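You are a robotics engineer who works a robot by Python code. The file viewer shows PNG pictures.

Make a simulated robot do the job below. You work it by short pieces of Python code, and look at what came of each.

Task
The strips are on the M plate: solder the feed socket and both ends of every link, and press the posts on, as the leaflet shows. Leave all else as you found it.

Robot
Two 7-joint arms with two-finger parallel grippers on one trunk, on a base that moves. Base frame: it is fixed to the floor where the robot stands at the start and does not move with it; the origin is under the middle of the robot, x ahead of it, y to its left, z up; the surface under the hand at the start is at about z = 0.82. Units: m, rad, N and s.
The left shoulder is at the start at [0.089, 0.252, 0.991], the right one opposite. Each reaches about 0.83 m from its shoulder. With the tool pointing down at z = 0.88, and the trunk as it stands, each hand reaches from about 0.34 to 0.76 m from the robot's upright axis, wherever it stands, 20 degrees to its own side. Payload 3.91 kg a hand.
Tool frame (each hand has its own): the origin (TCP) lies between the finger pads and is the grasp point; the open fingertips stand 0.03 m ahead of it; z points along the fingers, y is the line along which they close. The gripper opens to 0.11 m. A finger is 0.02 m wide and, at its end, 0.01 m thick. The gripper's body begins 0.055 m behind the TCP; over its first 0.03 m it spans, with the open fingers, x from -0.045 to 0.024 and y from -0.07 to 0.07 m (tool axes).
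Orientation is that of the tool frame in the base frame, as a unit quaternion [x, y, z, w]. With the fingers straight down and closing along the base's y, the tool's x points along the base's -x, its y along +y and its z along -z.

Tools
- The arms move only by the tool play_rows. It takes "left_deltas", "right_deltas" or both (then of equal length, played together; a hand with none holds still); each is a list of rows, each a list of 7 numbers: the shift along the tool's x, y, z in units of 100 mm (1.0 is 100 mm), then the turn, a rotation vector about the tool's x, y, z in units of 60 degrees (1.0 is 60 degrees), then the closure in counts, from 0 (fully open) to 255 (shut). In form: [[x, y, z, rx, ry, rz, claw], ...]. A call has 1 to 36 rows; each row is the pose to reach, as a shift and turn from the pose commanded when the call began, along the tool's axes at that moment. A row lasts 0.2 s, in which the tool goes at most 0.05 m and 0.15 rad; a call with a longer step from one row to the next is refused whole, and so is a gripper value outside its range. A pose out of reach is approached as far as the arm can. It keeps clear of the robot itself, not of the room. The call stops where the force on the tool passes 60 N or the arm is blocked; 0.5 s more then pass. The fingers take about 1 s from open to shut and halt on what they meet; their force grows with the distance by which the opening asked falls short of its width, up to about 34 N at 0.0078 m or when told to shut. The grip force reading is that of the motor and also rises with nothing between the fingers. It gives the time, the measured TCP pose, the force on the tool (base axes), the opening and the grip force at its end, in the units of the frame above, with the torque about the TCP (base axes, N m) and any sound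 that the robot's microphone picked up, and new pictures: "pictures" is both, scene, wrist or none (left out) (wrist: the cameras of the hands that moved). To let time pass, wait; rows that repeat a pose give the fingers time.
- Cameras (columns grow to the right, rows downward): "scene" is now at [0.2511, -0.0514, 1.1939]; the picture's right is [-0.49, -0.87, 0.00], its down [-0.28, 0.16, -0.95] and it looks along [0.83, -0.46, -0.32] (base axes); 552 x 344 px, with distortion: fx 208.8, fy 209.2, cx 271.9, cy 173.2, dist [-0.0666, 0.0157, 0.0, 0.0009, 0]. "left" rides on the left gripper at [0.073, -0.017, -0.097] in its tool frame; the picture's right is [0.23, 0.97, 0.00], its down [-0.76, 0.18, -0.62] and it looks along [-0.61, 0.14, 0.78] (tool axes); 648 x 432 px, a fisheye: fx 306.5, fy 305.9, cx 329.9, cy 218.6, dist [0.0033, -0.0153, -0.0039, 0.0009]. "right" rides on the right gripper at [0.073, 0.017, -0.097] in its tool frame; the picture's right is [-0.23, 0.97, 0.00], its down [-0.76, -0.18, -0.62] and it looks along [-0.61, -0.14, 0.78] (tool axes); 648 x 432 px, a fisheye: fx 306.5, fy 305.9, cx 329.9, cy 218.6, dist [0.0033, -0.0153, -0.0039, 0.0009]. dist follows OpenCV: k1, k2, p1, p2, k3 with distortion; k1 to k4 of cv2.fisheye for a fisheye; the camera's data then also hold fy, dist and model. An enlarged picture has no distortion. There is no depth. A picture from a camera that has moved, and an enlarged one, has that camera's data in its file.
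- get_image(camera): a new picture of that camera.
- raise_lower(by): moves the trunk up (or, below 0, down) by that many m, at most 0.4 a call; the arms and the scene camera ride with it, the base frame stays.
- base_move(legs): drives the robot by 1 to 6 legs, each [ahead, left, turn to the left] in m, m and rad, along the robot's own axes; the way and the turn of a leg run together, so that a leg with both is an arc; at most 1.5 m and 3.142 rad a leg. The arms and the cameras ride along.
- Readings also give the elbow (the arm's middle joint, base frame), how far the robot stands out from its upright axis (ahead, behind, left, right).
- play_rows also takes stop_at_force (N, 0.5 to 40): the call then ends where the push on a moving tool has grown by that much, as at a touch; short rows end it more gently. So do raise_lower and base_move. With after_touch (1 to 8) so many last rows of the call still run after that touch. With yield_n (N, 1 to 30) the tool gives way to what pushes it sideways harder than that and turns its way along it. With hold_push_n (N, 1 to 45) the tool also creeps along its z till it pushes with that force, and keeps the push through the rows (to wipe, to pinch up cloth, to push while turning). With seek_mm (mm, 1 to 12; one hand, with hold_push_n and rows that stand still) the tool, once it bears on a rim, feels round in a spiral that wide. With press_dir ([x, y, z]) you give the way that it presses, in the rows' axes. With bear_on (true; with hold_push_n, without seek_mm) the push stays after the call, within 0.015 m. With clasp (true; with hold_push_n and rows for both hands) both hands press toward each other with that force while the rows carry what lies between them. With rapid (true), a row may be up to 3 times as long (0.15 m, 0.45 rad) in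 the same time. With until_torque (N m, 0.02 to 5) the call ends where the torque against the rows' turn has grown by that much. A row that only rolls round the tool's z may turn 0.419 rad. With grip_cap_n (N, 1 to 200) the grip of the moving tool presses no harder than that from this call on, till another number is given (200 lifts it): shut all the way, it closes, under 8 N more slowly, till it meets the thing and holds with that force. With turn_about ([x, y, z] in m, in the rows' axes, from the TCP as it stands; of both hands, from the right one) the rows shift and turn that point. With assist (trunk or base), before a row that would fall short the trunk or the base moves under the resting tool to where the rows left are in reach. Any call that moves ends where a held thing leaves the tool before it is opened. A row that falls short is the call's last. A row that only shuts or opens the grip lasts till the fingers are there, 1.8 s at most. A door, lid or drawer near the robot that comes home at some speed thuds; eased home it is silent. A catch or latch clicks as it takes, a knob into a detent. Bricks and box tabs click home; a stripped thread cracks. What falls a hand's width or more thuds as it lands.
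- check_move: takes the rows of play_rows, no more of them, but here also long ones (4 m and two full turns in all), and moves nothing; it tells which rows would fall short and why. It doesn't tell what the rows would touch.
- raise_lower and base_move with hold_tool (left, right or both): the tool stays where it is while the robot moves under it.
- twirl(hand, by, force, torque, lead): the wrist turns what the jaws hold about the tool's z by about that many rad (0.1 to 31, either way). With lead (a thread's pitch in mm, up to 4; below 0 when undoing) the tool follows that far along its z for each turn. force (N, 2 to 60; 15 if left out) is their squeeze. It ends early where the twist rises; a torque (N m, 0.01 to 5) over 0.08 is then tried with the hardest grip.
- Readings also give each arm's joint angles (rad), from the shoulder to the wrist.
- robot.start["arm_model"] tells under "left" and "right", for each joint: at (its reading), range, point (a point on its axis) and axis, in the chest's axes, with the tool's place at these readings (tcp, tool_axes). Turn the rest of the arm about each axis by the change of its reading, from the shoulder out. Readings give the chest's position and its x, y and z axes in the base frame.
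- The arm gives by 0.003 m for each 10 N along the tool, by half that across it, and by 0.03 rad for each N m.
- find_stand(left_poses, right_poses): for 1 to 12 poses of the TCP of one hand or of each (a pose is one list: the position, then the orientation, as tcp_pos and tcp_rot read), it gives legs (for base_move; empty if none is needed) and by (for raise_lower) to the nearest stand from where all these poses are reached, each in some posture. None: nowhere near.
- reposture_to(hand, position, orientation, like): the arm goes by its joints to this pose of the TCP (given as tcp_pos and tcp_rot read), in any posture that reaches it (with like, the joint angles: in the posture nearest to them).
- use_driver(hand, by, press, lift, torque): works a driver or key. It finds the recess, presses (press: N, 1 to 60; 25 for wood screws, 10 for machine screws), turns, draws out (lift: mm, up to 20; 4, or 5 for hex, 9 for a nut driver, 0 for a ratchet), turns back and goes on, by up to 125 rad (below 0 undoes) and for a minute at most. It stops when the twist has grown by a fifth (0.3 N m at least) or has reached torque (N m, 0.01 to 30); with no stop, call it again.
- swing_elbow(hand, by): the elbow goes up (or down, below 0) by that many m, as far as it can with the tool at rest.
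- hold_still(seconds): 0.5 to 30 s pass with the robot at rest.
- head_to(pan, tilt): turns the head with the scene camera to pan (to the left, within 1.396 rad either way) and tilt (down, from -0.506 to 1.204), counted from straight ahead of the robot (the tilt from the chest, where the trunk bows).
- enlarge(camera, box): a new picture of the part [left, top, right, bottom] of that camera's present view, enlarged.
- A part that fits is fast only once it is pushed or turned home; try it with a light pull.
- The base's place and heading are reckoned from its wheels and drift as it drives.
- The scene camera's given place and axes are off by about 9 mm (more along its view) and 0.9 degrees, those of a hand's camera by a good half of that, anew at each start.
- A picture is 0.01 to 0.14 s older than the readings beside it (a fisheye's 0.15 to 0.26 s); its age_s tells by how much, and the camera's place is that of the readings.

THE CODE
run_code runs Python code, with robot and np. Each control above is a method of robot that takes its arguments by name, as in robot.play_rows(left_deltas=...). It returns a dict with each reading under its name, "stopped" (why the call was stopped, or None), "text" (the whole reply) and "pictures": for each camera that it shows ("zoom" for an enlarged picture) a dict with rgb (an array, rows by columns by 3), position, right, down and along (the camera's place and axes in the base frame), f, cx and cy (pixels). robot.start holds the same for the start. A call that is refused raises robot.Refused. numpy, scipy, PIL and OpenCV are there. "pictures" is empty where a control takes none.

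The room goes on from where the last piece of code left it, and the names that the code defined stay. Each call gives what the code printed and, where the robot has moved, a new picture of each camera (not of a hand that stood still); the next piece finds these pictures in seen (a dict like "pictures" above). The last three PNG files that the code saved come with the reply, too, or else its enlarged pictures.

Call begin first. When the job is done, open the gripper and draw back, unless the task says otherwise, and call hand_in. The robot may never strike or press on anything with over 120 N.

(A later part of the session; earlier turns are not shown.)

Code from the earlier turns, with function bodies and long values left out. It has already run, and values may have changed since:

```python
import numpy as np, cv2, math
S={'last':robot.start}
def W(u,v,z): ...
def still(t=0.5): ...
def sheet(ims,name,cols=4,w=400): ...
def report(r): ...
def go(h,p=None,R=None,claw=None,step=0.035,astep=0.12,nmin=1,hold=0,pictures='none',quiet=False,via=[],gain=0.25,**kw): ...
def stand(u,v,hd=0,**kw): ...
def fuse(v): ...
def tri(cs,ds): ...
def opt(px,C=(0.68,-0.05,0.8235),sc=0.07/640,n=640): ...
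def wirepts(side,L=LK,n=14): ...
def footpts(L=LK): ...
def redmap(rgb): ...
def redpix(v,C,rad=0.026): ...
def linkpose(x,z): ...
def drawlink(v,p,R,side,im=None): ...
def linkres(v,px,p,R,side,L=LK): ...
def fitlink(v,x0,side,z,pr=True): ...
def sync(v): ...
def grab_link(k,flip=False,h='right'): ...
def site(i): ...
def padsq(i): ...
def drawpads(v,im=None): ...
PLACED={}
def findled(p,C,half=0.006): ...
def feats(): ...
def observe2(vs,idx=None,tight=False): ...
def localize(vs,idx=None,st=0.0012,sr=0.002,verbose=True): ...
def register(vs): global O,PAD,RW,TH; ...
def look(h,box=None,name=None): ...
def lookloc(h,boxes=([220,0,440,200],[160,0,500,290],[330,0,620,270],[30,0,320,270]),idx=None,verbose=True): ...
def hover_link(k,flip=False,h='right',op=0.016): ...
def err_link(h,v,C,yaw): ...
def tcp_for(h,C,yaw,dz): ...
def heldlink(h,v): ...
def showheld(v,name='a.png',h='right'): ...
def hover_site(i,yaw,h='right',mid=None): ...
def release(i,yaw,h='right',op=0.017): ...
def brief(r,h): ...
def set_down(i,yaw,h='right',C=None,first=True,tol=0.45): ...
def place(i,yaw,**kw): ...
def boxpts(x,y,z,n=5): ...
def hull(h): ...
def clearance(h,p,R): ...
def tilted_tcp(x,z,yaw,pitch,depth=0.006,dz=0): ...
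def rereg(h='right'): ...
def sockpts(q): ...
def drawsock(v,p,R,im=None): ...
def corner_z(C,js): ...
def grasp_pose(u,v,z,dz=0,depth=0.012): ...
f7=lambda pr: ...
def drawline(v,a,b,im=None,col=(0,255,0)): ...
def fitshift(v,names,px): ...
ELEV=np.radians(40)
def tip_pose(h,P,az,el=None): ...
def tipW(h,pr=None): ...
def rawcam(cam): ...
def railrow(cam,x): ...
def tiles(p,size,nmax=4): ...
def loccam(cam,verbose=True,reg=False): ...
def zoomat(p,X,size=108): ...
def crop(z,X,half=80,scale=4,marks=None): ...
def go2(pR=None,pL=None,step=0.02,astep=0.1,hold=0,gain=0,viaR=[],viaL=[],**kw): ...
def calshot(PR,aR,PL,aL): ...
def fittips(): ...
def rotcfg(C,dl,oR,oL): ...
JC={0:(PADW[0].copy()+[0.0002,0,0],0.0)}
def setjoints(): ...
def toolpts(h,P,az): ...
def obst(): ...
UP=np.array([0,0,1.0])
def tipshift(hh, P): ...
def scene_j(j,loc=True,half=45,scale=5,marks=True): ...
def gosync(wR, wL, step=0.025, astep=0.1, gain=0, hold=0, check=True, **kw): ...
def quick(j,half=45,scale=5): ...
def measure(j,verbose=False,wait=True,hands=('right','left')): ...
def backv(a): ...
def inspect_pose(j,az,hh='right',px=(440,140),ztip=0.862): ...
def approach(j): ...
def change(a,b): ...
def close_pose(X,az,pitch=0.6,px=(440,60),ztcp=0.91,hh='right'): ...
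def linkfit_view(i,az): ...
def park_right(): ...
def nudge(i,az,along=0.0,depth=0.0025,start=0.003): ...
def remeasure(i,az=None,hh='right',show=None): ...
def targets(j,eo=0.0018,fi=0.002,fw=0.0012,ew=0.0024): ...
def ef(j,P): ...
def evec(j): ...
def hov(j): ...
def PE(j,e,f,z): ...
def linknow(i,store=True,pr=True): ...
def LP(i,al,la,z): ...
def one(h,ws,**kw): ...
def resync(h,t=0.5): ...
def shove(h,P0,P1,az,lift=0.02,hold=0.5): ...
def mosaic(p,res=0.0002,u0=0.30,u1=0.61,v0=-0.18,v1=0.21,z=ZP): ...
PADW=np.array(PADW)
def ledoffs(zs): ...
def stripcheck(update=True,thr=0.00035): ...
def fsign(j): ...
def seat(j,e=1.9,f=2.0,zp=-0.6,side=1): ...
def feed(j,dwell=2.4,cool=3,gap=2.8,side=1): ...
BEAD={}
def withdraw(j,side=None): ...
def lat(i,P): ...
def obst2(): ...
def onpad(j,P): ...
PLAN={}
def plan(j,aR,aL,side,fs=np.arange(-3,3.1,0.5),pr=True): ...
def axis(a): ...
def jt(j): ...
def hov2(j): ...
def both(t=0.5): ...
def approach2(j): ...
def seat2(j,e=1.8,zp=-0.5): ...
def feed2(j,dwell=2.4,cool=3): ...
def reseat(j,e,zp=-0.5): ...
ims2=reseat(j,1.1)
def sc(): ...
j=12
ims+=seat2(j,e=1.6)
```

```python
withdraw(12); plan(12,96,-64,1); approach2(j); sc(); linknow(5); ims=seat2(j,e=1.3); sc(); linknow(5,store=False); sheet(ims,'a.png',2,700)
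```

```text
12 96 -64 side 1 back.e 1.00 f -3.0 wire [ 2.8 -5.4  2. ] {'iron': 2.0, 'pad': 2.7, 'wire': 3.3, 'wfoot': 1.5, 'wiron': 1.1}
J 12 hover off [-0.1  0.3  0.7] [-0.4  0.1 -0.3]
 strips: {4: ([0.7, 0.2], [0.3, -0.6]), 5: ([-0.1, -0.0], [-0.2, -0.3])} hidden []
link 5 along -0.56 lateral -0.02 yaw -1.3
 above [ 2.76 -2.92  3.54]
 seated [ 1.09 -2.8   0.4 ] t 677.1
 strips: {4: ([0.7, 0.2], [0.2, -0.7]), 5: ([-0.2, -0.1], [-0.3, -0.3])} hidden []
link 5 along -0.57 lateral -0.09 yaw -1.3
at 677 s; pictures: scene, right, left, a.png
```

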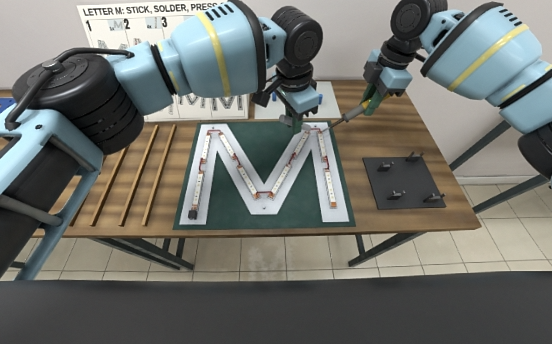

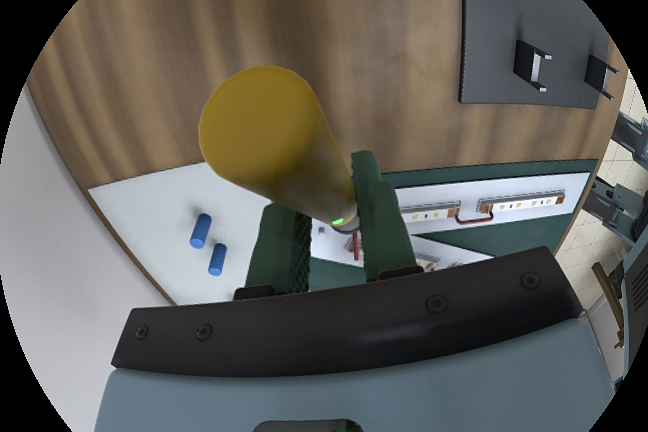

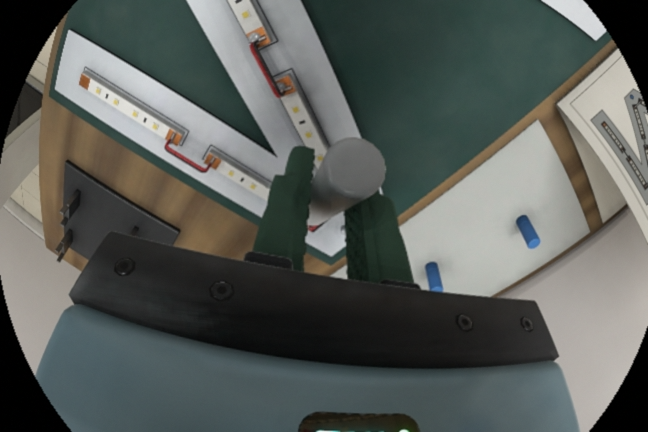

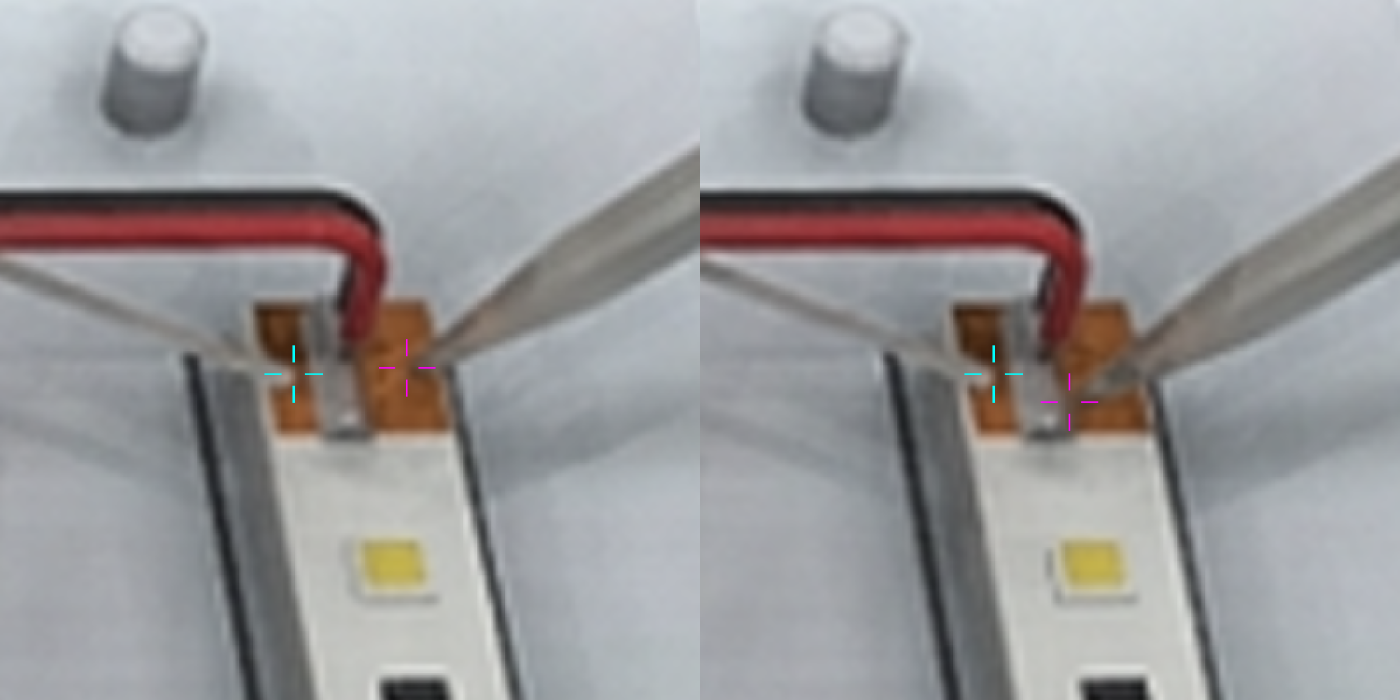

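```python
ims2=reseat(j,0.2); sc(); linknow(5,store=False); ims3=[scene_j(11,marks=False)]; sheet([ims[1]]+ims2+ims3,'a.png',3,600)
```

```text
above [ 2.25 -3.07  3.19]
 seated [ 0.5  -2.93  0.14] t 679.2
 strips: {4: ([0.7, 0.2], [0.2, -0.7]), 5: ([-0.2, -0.1], [-0.3, -0.3])} hidden []
link 5 along -0.57 lateral -0.06 yaw -1.3
at 679 s; pictures: scene, a.png
```

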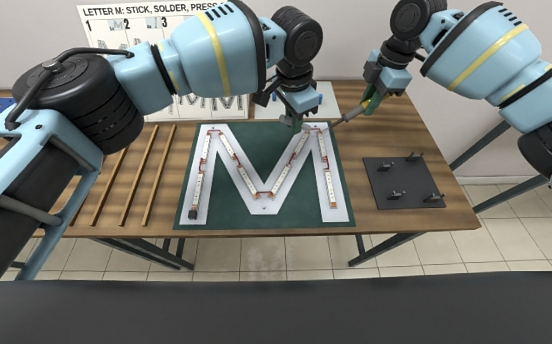

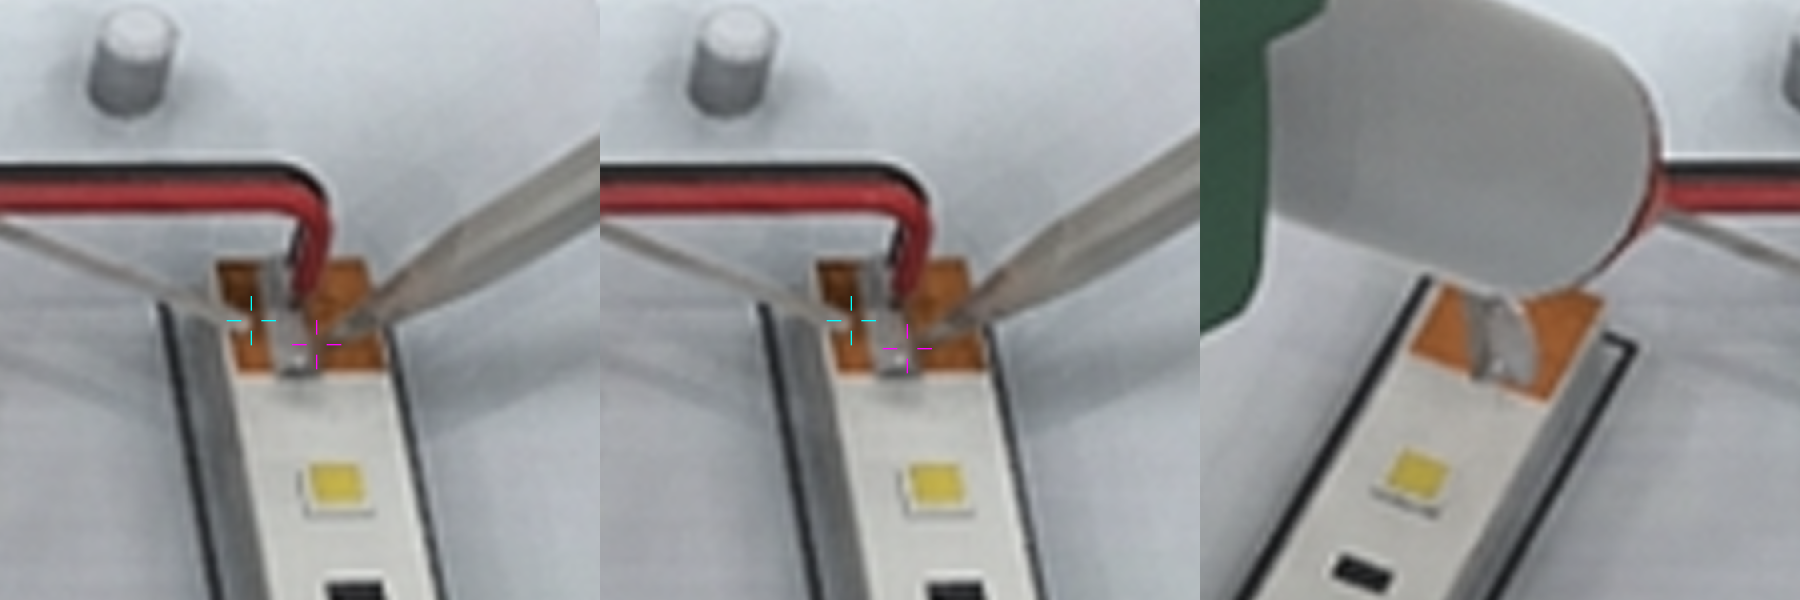

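```python
def avgzoom(cam,X,n=4,half=28,scale=14,marks=None,loc=True):
    p=loccam(cam,False) if loc else rawcam(cam); acc=[]
    for k in range(n): z=zoomat(p,X); acc.append(z['rgb'].astype(float))
    z['rgb']=np.mean(acc,0).astype(np.uint8); return crop(z,X,half,scale,marks)[0]
X=W(*JC[12][0])
a=avgzoom('scene',X)
p=loccam('right',True)
sheet([a],'a.png',1,800)
```

```text
loc n 8 shift mm [-0.02  0.93 -0.82] rot mrad [ 0.2  3.1 -0.4] res 0.1
at 679 s; pictures: a.png
```

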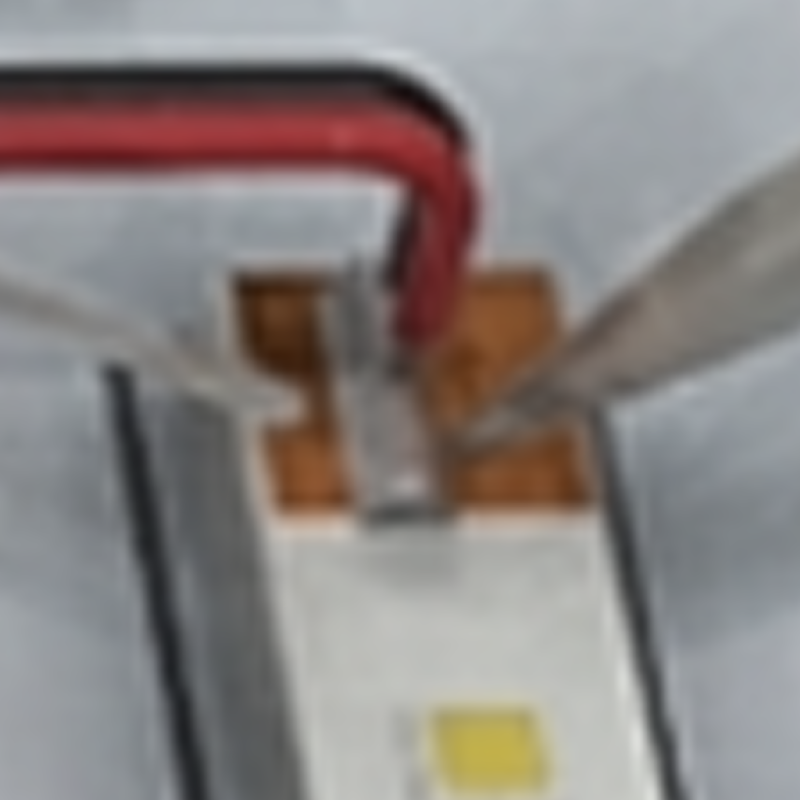

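```python
ims=feed2(12); sc(); linknow(5); linknow(6)
j=13; plan(13,68,-68,-1); approach2(j); ims+=seat2(j,e=1.6); linknow(6,store=False); sheet(ims,'a.png',2,600)
```

```text
J 12 iron [ 0.67 -2.96  0.23] wire [ 1.87 -4.88  2.  ] gap 2.9
 strips: {4: ([0.7, 0.2], [0.3, -0.7]), 5: ([-0.2, -0.1], [-0.3, -0.3])} hidden []
link 5 along -0.70 lateral -0.02 yaw -1.7
link 6 along -0.31 lateral -1.02 yaw 0.1
13 68 -68 side -1 back.e 0.38 f -2.5 wire [-4.  -0.7  2. ] {'iron': 1.8, 'pad': 1.8, 'wire': 2.4, 'wfoot': 2.5, 'wiron': 1.5}
J 13 hover off [0.3 0.1 0.6] [ 0.1 -0.4 -0.3]
 above [-2.62 -3.74  3.51]
 seated [-1.68 -2.38  0.72] t 694.9
link 6 along 0.01 lateral -1.06 yaw 0.4
at 695 s; pictures: scene, right, left, a.png
```

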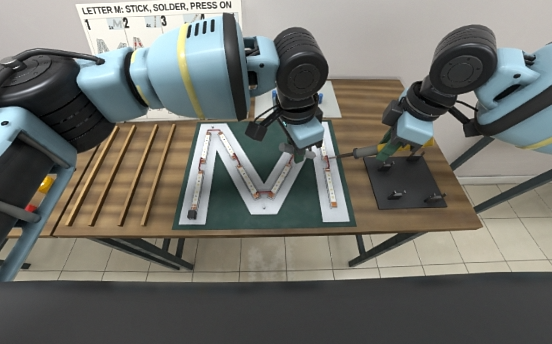

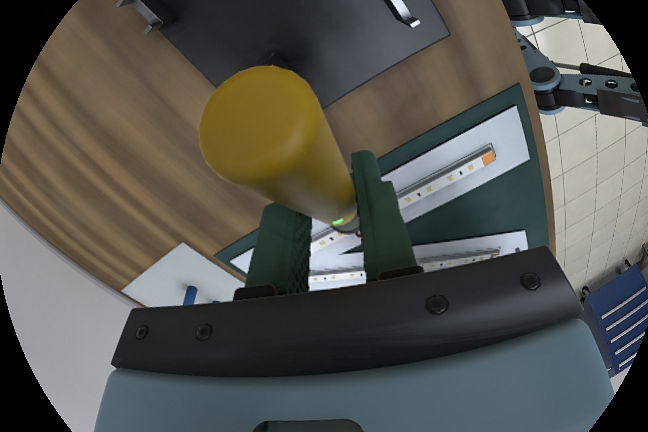

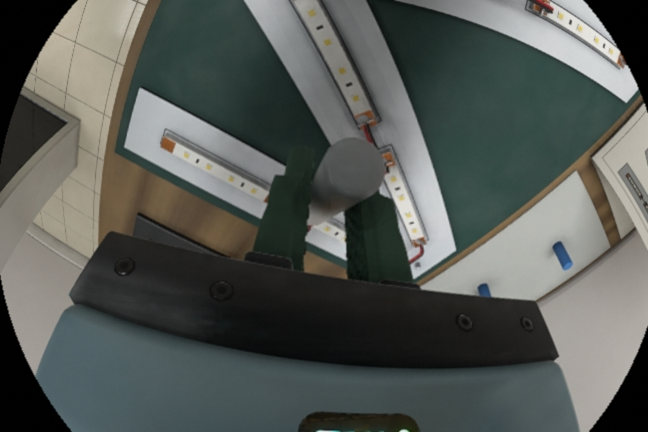

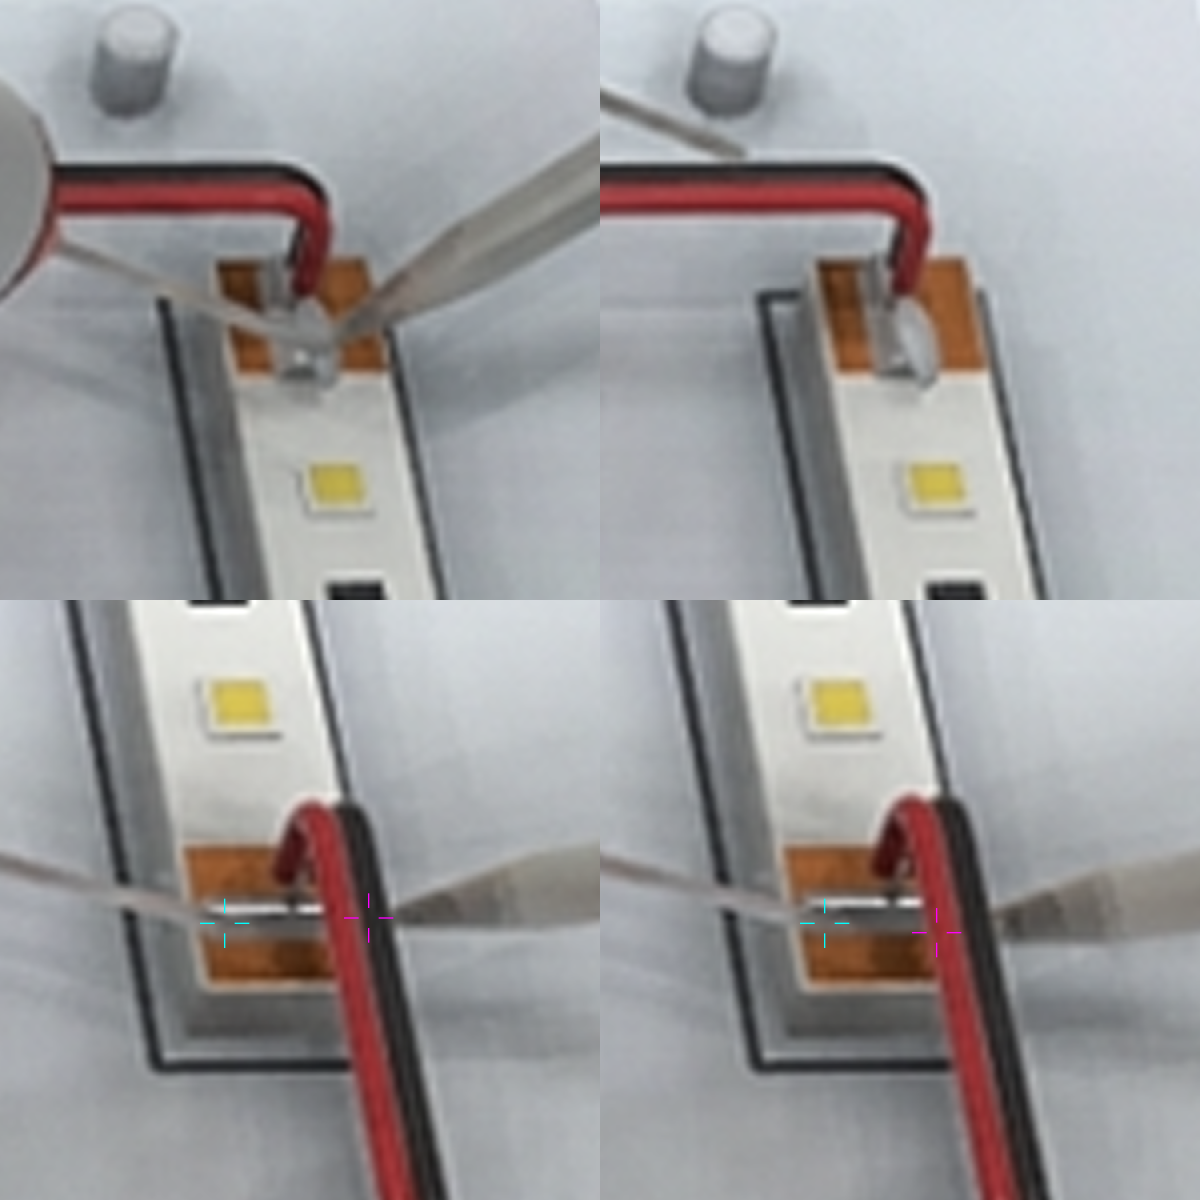

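```python
ims=feed2(13); sc(); linknow(6)
j=14; plan(14,68,-68,1); approach2(j); ims+=seat2(j,e=1.5); sc(); linknow(6,store=False); sheet(ims,'a.png',2,600)
```

```text
J 13 iron [-1.81 -2.51  0.71] wire [-3.71 -0.07  2.19] gap 3.4
 strips: {4: ([0.7, 0.2], [0.3, -0.6])} hidden [5]
link 6 along 0.07 lateral -1.08 yaw 0.4
14 68 -68 side 1 back.e 0.38 f 2.0 wire [4.  0.2 2. ] {'iron': 1.6, 'pad': 2.1, 'wire': 2.5, 'wfoot': 2.5, 'wiron': 1.5}
J 14 hover off [ 0.3 -0.7  0.5] [-0.  -0.1  1. ]
 above [2.68 2.71 4.08]
 seated [2.08 1.15 0.99] t 709.2
 strips: {4: ([0.7, 0.2], [0.2, -0.6])} hidden [5, 6]
link 6 along 0.13 lateral -1.04 yaw 0.6
at 709 s; pictures: scene, right, left, a.png
```

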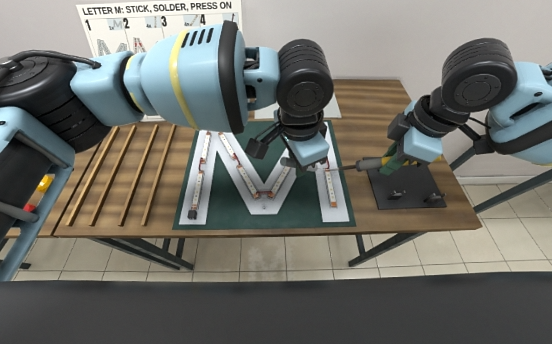

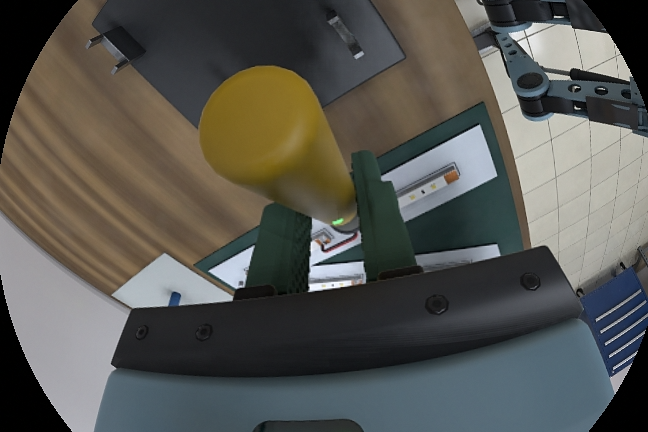

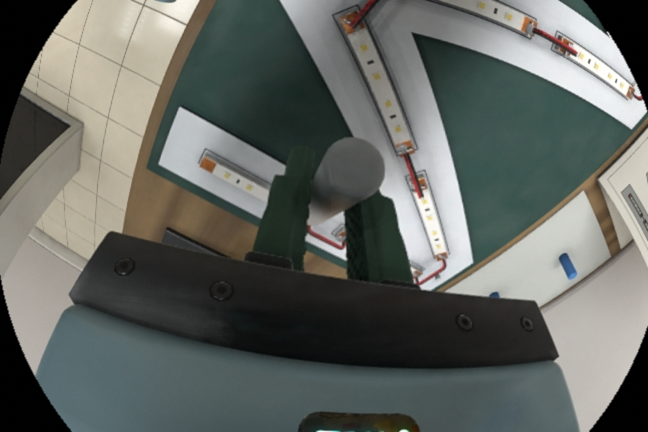

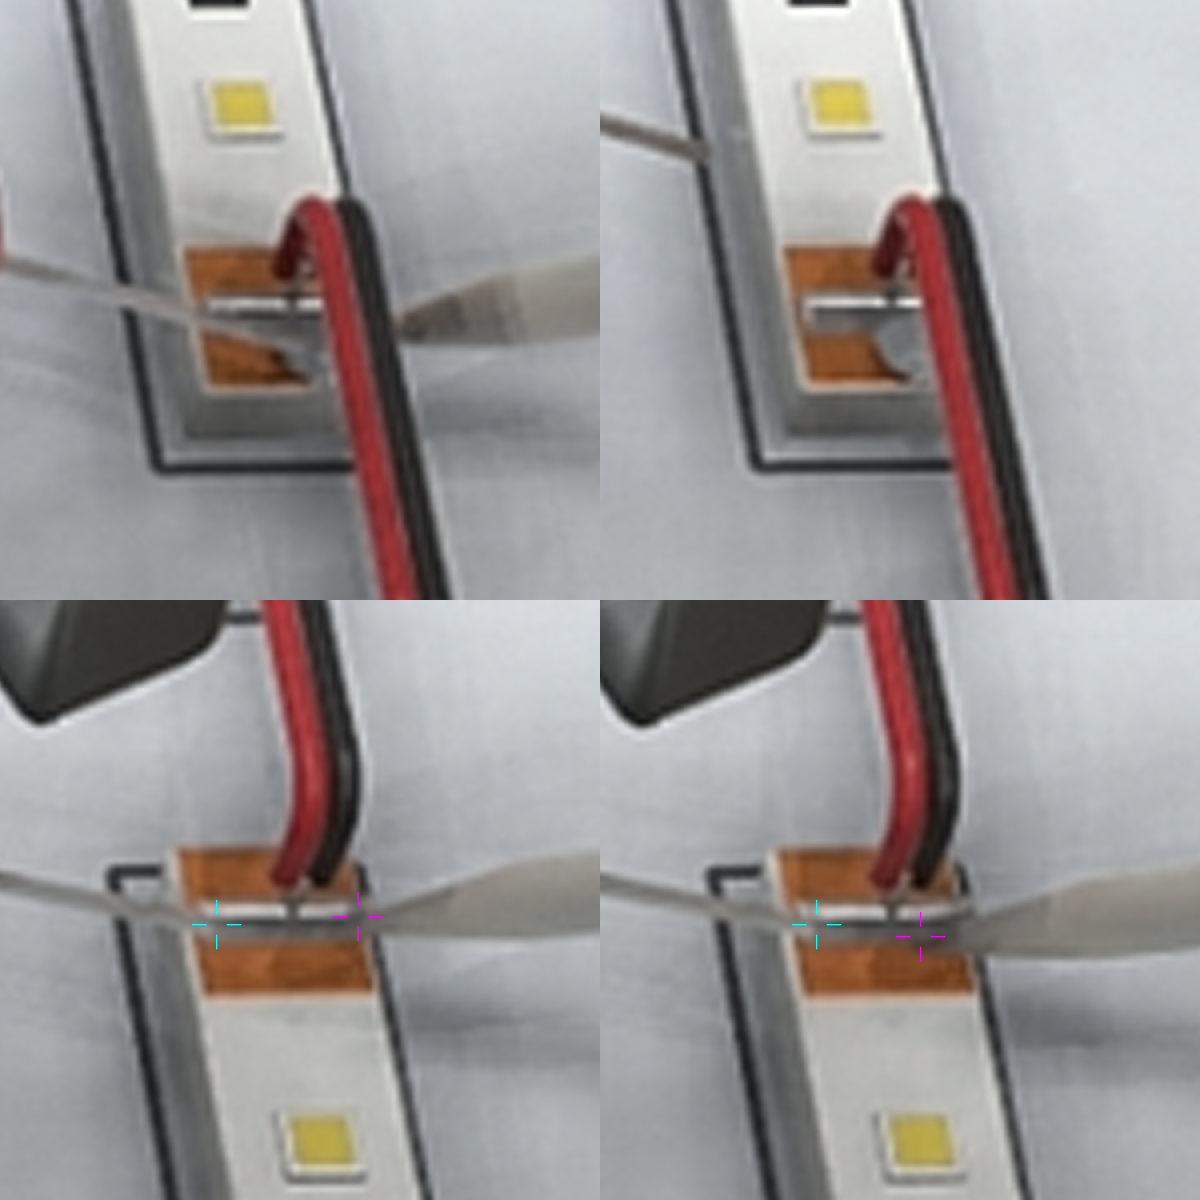

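```python
ims=feed2(14); 
cR,cL=tipW('right'),tipW('left')
gosync([tip_pose('right',(0.40,-0.13,0.875),80)],[tip_pose('left',(0.42,0.10,0.88),-70)],gain=0.25); still()
sc(); linknow(6); linknow(3)
j=8; plan(8,90,-60,1,fs=np.arange(-3,-0.9,0.5)); approach2(j); ims+=seat2(j,e=1.4); linknow(3,store=False); sheet(ims,'a.png',2,600)
```

```text
J 14 iron [2.09 1.11 0.98] wire [ 4.5  -1.11  1.93] gap 3.4
 strips: {4: ([0.7, 0.2], [0.3, -0.6]), 5: ([-0.2, -0.0], [-0.3, -0.3])} hidden []
link 6 along 0.06 lateral -1.11 yaw 0.2
link 3 along -1.29 lateral -0.57 yaw 0.1
8 90 -60 side 1 back.e 1.00 f -1.5 wire [ 2.8 -3.9  2. ] {'iron': 1.6, 'pad': 1.8, 'wire': 2.0, 'wfoot': 1.4, 'wiron': 1.0}
J 8 hover off [ 0.4 -0.1  0.6] [-0.   0.4 -0.2]
 above [ 2.82 -1.12  3.31]
 seated [ 1.76 -1.69  0.73] t 727.0
link 3 along -1.23 lateral -0.48 yaw -0.1
at 727 s; pictures: scene, right, left, a.png
```

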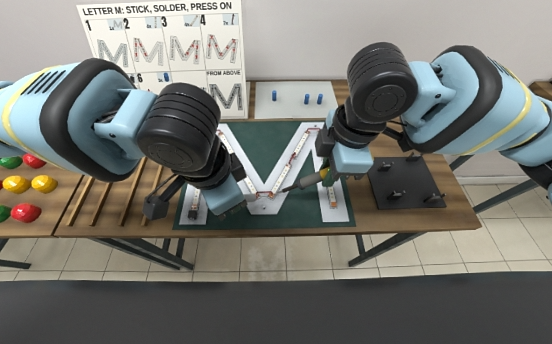

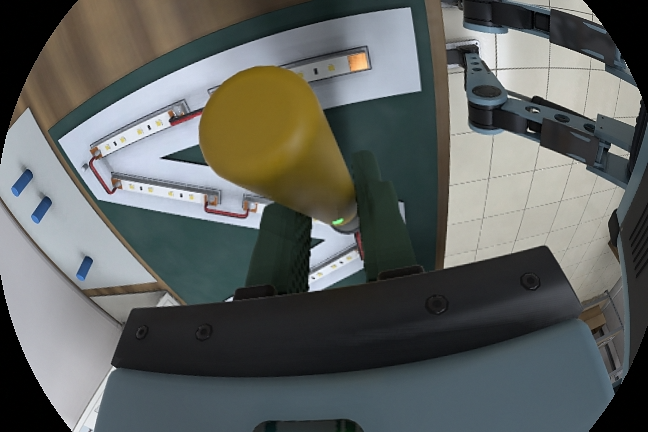

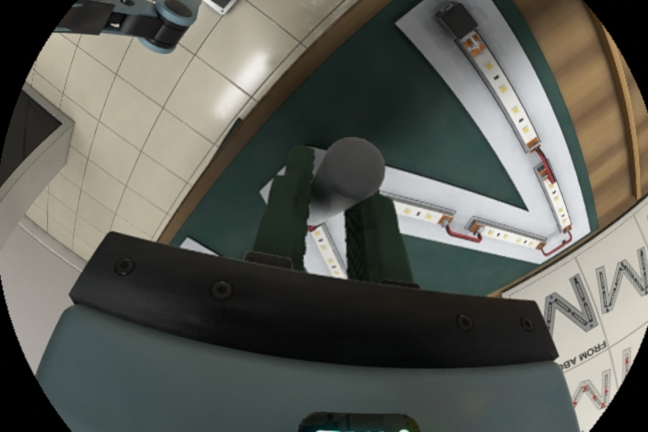

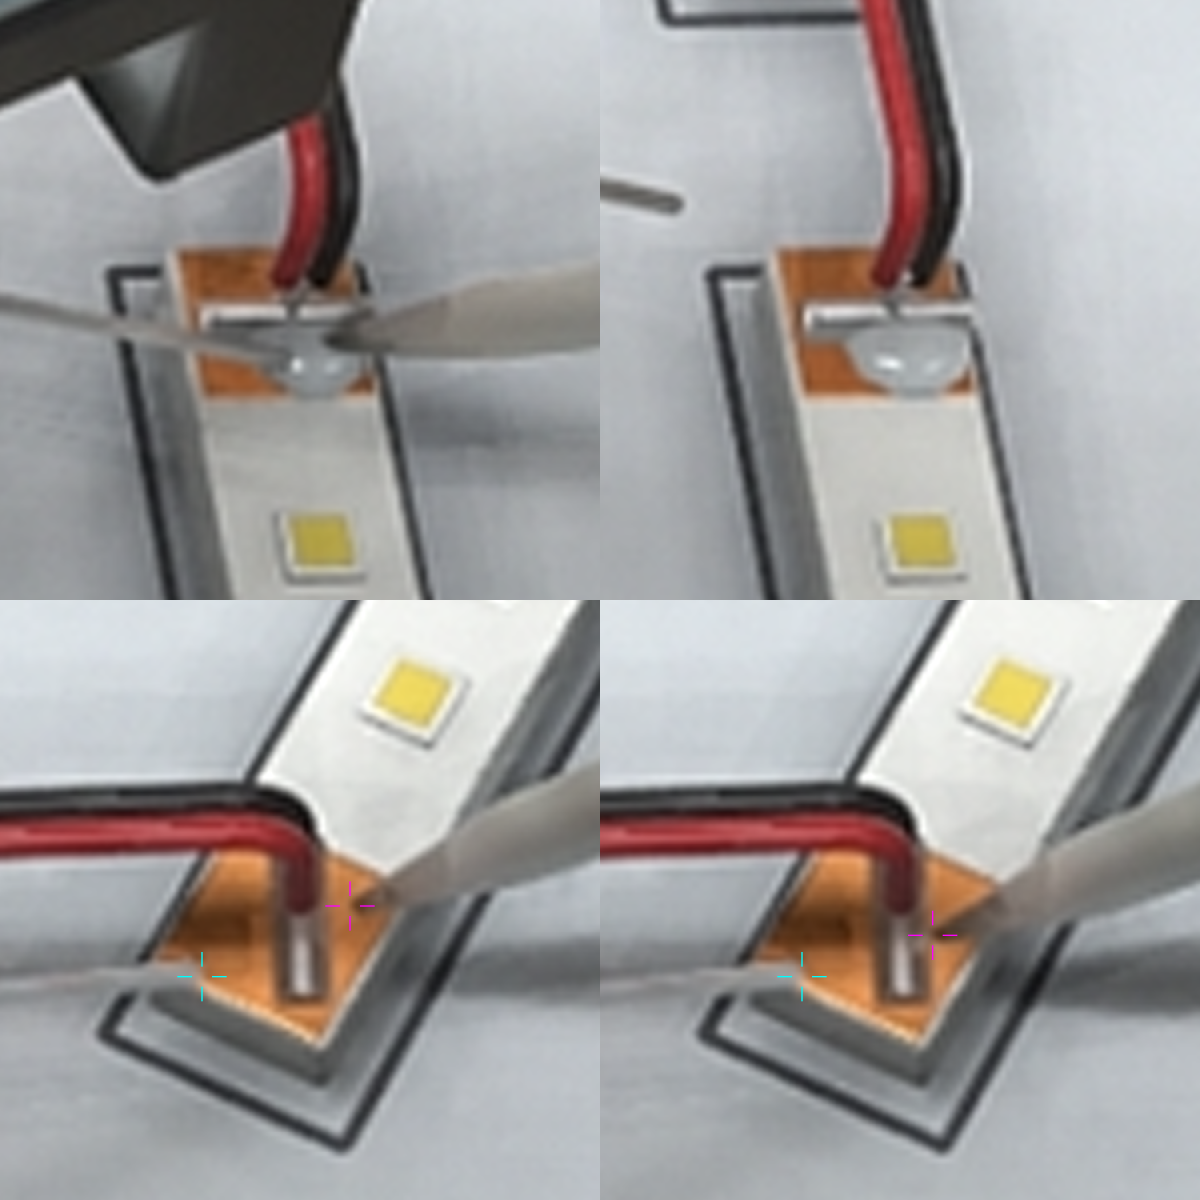

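```python
ims2=reseat(j,0.6); withdraw(j); still(); linknow(3)
one('right',[tip_pose('right',(0.42,-0.25,0.89),80)],gain=0.25)
o0=sc(); linknow(5); print(PLACED[5])
shove('left',LP(5,8,-6.2,13.0),LP(5,8,-2.0,13.0),-90,hold=1.5)
o1=sc(); [linknow(i,store=False) for i in (4,5,6)]
print({s:((o1[s][0]-o0[s][0])*1e3).round(1).tolist()+((o1[s][1]-o0[s][1])*1e3).round(1).tolist() for s in o1 if s in o0})
```

```text
above [ 2.3  -1.9   3.78]
 seated [ 0.69 -0.78  0.6 ] t 729.3
link 3 along -0.77 lateral -0.56 yaw -0.2
 strips: {4: ([0.7, 0.1], [0.3, -0.6]), 5: ([-0.2, -0.1], [-0.3, -0.3])} hidden [0, 1]
link 5 along -0.80 lateral -0.15 yaw -1.4
(array([ 0.5586, -0.124 , -1.5886]), -1)
start off [ 0.48  0.18 -0.86]
end off [-1.7   0.12  0.82]
 strips: {4: ([0.7, 0.2], [0.2, -0.6]), 5: ([-0.2, -0.1], [-0.3, -0.3])} hidden []
link 4 along 1.96 lateral -0.93 yaw -0.4
link 5 along -0.80 lateral -0.12 yaw -1.4
link 6 along 0.34 lateral -1.13 yaw 0.4
{2: [-0.1, 0.1, -0.1, 0.1], 3: [-0.0, 0.1, 0.0, -0.0], 4: [-0.0, 0.0, -0.0, -0.0], 5: [-0.0, 0.0, -0.0, -0.0], 6: [-0.0, -0.0, -0.0, -0.0], 7: [-0.0, -0.0, -0.0, -0.1]}
at 745 s; pictures: scene, right, left, 3042_zoom.png, 3043_zoom.png, 3044_zoom.png
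```

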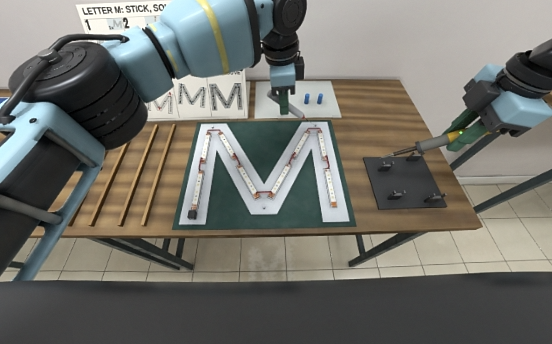

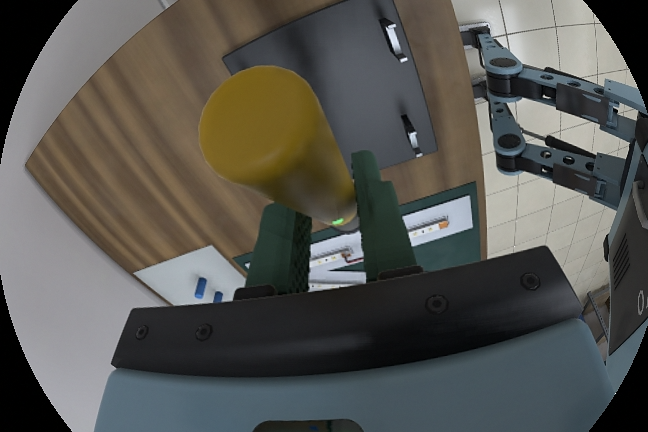

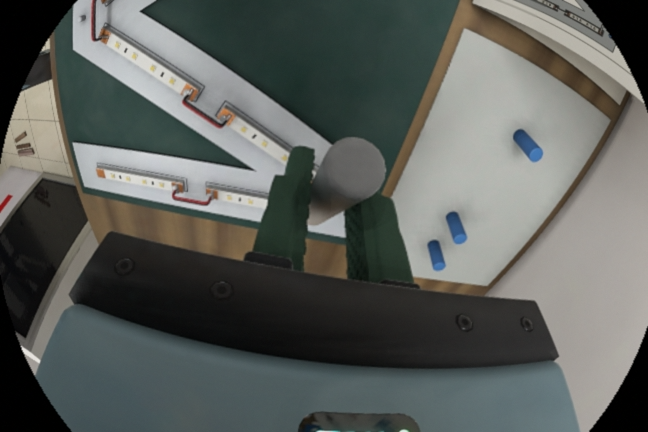

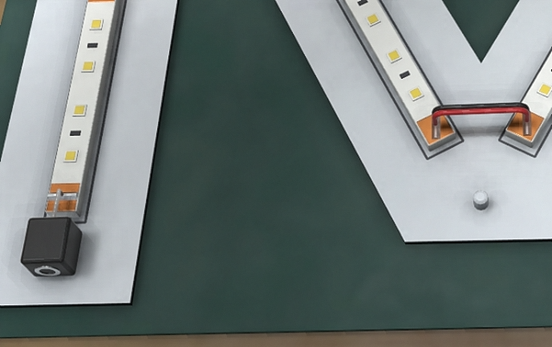

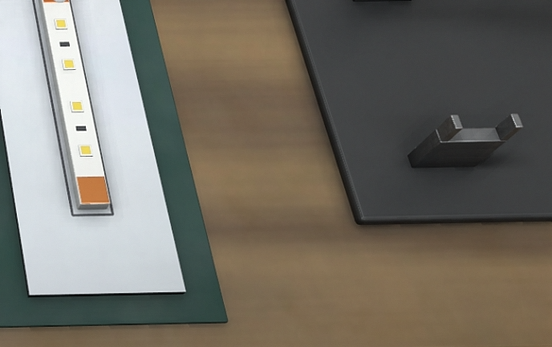

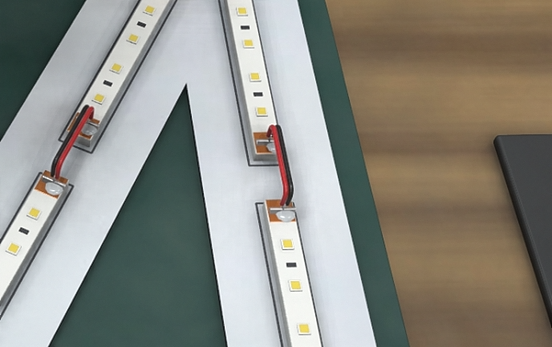

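```python
import io,contextlib
def offs():
    with contextlib.redirect_stdout(io.StringIO()): return stripcheck(update=False)
def diff(o1,o0): return {s:((o1[s][0]-o0[s][0])*1e3).round(1).tolist()+((o1[s][1]-o0[s][1])*1e3).round(1).tolist() for s in o1 if s in o0 and np.abs(np.r_[o1[s][0]-o0[s][0],o1[s][1]-o0[s][1]]).max()>0.00015}
def creep(P0,m,az,want,over0=1.5,maxover=6,inc=0.9,gap=2.4,h='left'):
    # P0: start point, gap mm before first contact; m: unit direction; push till some pad has moved by want mm
    c=tipW(h); one(h,[tipshift(h,np.r_[c[:2],max(c[2],0.866)]),tip_pose(h,np.r_[(P0-m*0.002)[:2],0.866]+backv(az)*0.006,az)],gain=0.25); resync(h)
    one(h,[tip_pose(h,P0-m*0.002+UP*0.006+backv(az)*0.004,az)],step=0.008); resync(h)
    one(h,[tipshift(h,P0)],step=0.003); c=resync(h); print('start off',((c-P0)*1e3).round(2))
    o0=offs(); over=over0; tg=P0+m*(gap+over)*1e-3; one(h,[tipshift(h,tg)],step=0.001)
    while True:
        still(0.8); o=offs(); d=diff(o,o0); print(' over %.1f'%over,d)
        if (d and max(np.abs(v).max() for v in d.values())>=want) or over+inc>maxover: break
        over+=inc; one(h,[tipshift(h,tipW(h)+m*inc*1e-3)],step=0.001)
    one(h,[tipshift(h,tipW(h)-m*(over+3)*1e-3)],step=0.003); c=resync(h)
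    one(h,[tipshift(h,c+UP*0.022+backv(az)*0.012)],step=0.008); still(); print(' final',diff(offs(),o0))
creep(LP(5,-8,-6.2,13.0),np.array([1.,0,0]),-90,0.6,over0=2.0); sc()
```

```text
start off [-0.28 -0.03 -0.22]
 over 2.0 {}
 over 2.9 {}
 over 3.8 {}
 over 4.7 {}
 over 5.6 {}
 final {}
 strips: {4: ([0.7, 0.2], [0.3, -0.6]), 5: ([-0.1, -0.0], [-0.2, -0.3])} hidden []
at 759 s; pictures: scene, left, 3201_zoom.png, 3202_zoom.png, 3203_zoom.png
```

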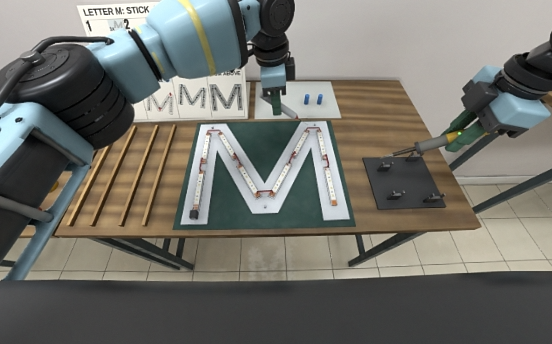

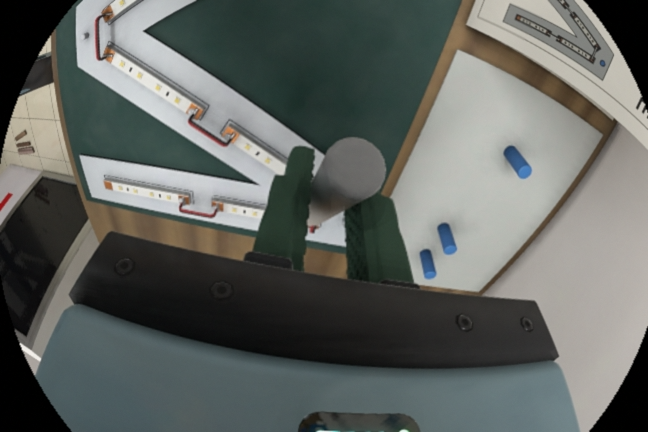

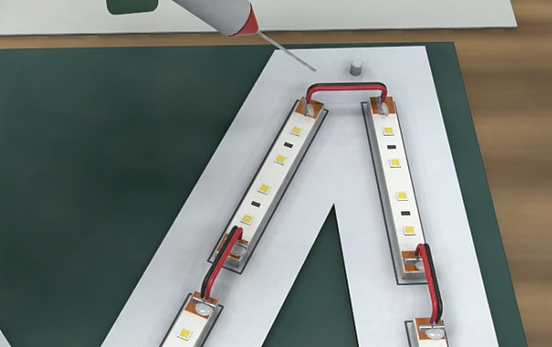

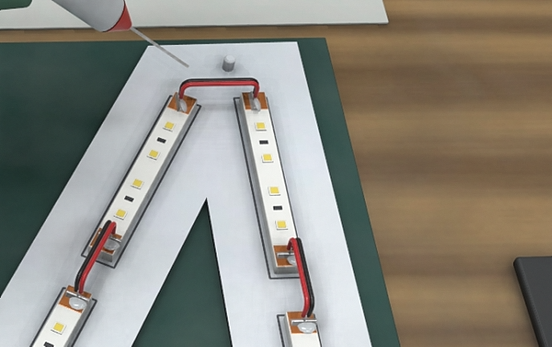

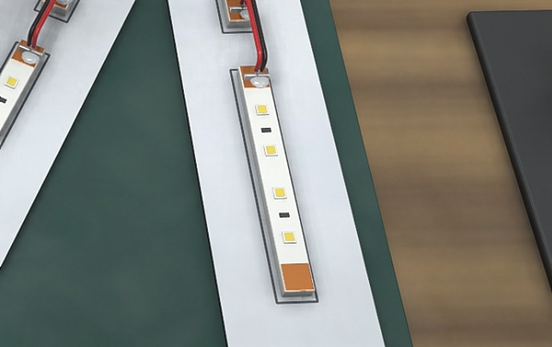

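```python
h='left'; az=-90; m=np.array([1.,0,0]); P0=LP(5,-2,-6.2,10.0); c=tipW(h)
one(h,[tip_pose(h,P0-m*0.002+UP*0.009+backv(az)*0.004,az)],step=0.008); resync(h)
one(h,[tipshift(h,P0)],step=0.003); c=resync(h); print(lat(5,c)); f0=np.array(still(3)['left_ft_force']); o0=offs()
def shot(i=5):
    p=loccam('scene',False); X=W(*site(i)[0])+[0,0,0.006]; return crop(zoomat(p,X),X,55,5,[(W(*tipW('left')),(0,255,255))])[0]
ims=[shot()]
one(h,[tipshift(h,P0+m*0.0054)],step=0.001); r=still(3); c=resync(h,0); print(lat(5,c),np.array(r['left_ft_force'])-f0,r['left_ft_torque'] if 'left_ft_torque' in r else list(r.keys()),diff(offs(),o0)); ims.append(shot())
sheet(ims,'a.png',2,700)
```

```text
[-2.3  -6.55 10.35]
[-2.21 -3.53  9.82] [-2.4  0.7  0.7] [0.04, 0.18, -0.16] {6: [-0.2, -0.0, -0.2, 0.0]}
at 769 s; pictures: scene, left, a.png
```

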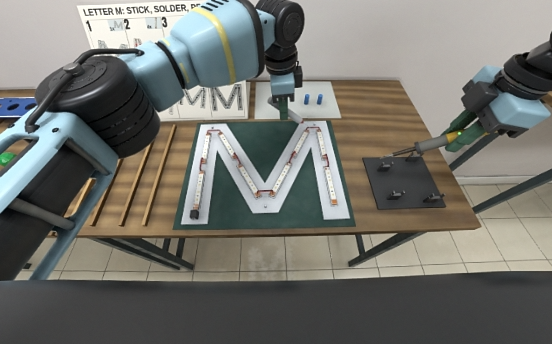

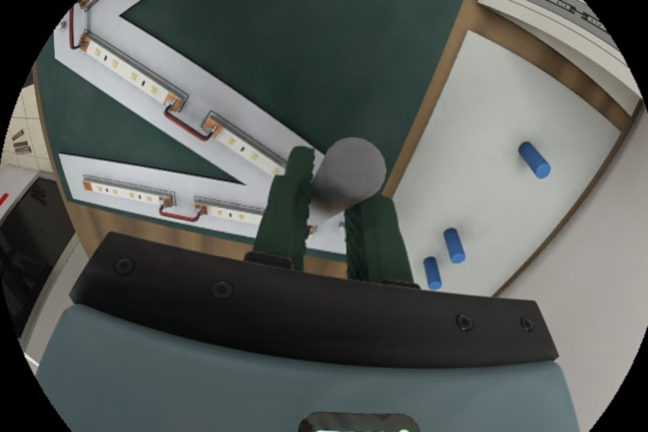

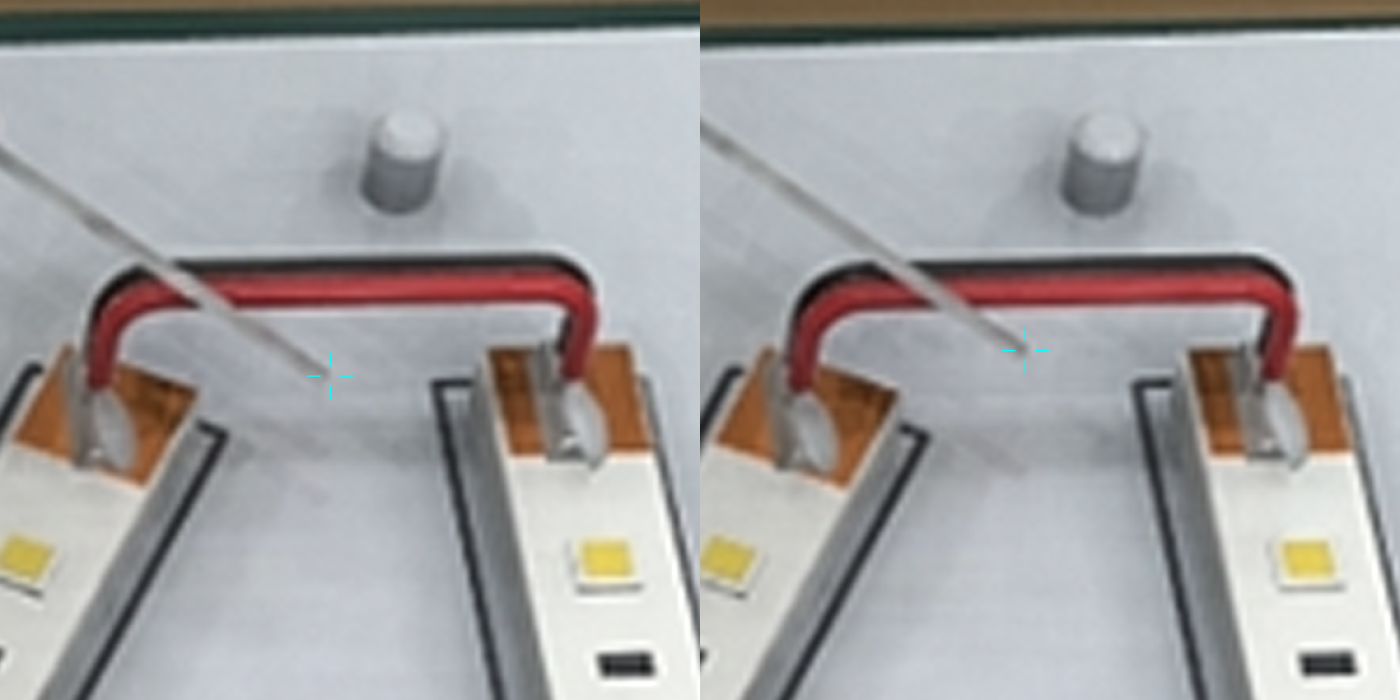

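```python
one(h,[tipshift(h,tipW(h)-m*0.006)],step=0.003); c=resync(h); one(h,[tipshift(h,c+UP*0.025+backv(az)*0.012)],step=0.008)
def SP(s,t,la,z):
    a,b=PADW[2*s],PADW[2*s+1]; d=(b-a)/np.linalg.norm(b-a); d=d*np.sign(d[0]); n=np.array([-d[1],d[0],0]); return (a+b)/2+(d*t+n*la+UP*z)*1e-3
def sl(s,P):
    a,b=PADW[2*s],PADW[2*s+1]; d=(b-a)/np.linalg.norm(b-a); d=d*np.sign(d[0]); n=np.array([-d[1],d[0],0]); o=P-(a+b)/2; return (np.array([o@d,o@n,o[2]])*1e3).round(2)
s=2; az=-66; P0=SP(s,0,8.5,-2.6); c=tipW(h)
one(h,[tipshift(h,np.r_[c[:2],0.87]),tip_pose(h,SP(s,0,16,36),az)],gain=0.25); resync(h)
one(h,[tip_pose(h,SP(s,0,12,6),az)],step=0.008); resync(h)
one(h,[tipshift(h,SP(s,0,9.5,0))],step=0.003); resync(h)
one(h,[tipshift(h,SP(s,0,7.5,-2.6))],step=0.003); c=resync(h); print(sl(s,c)); r0=still(3); o0=offs()
one(h,[tipshift(h,SP(s,0,5.5-1.0,-2.6))],step=0.001); r=still(3); c=resync(h,0)
print(sl(s,c),np.array(r['left_ft_force'])-r0['left_ft_force'],np.array(r['left_ft_torque'])-r0['left_ft_torque'],diff(offs(),o0))
p=loccam('scene',False); X=W(*SP(s,0,0,0)); sheet([crop(zoomat(p,X),X,55,5,[(W(*tipW('left')),(0,255,255))])[0]],'a.png',1,600)
```

```text
[ 0.48  7.87 -2.51]
[-0.32  5.98 -3.24] [0.  1.3 1. ] [0.17 0.01 0.01] {}
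at 786 s; pictures: scene, left, a.png
```

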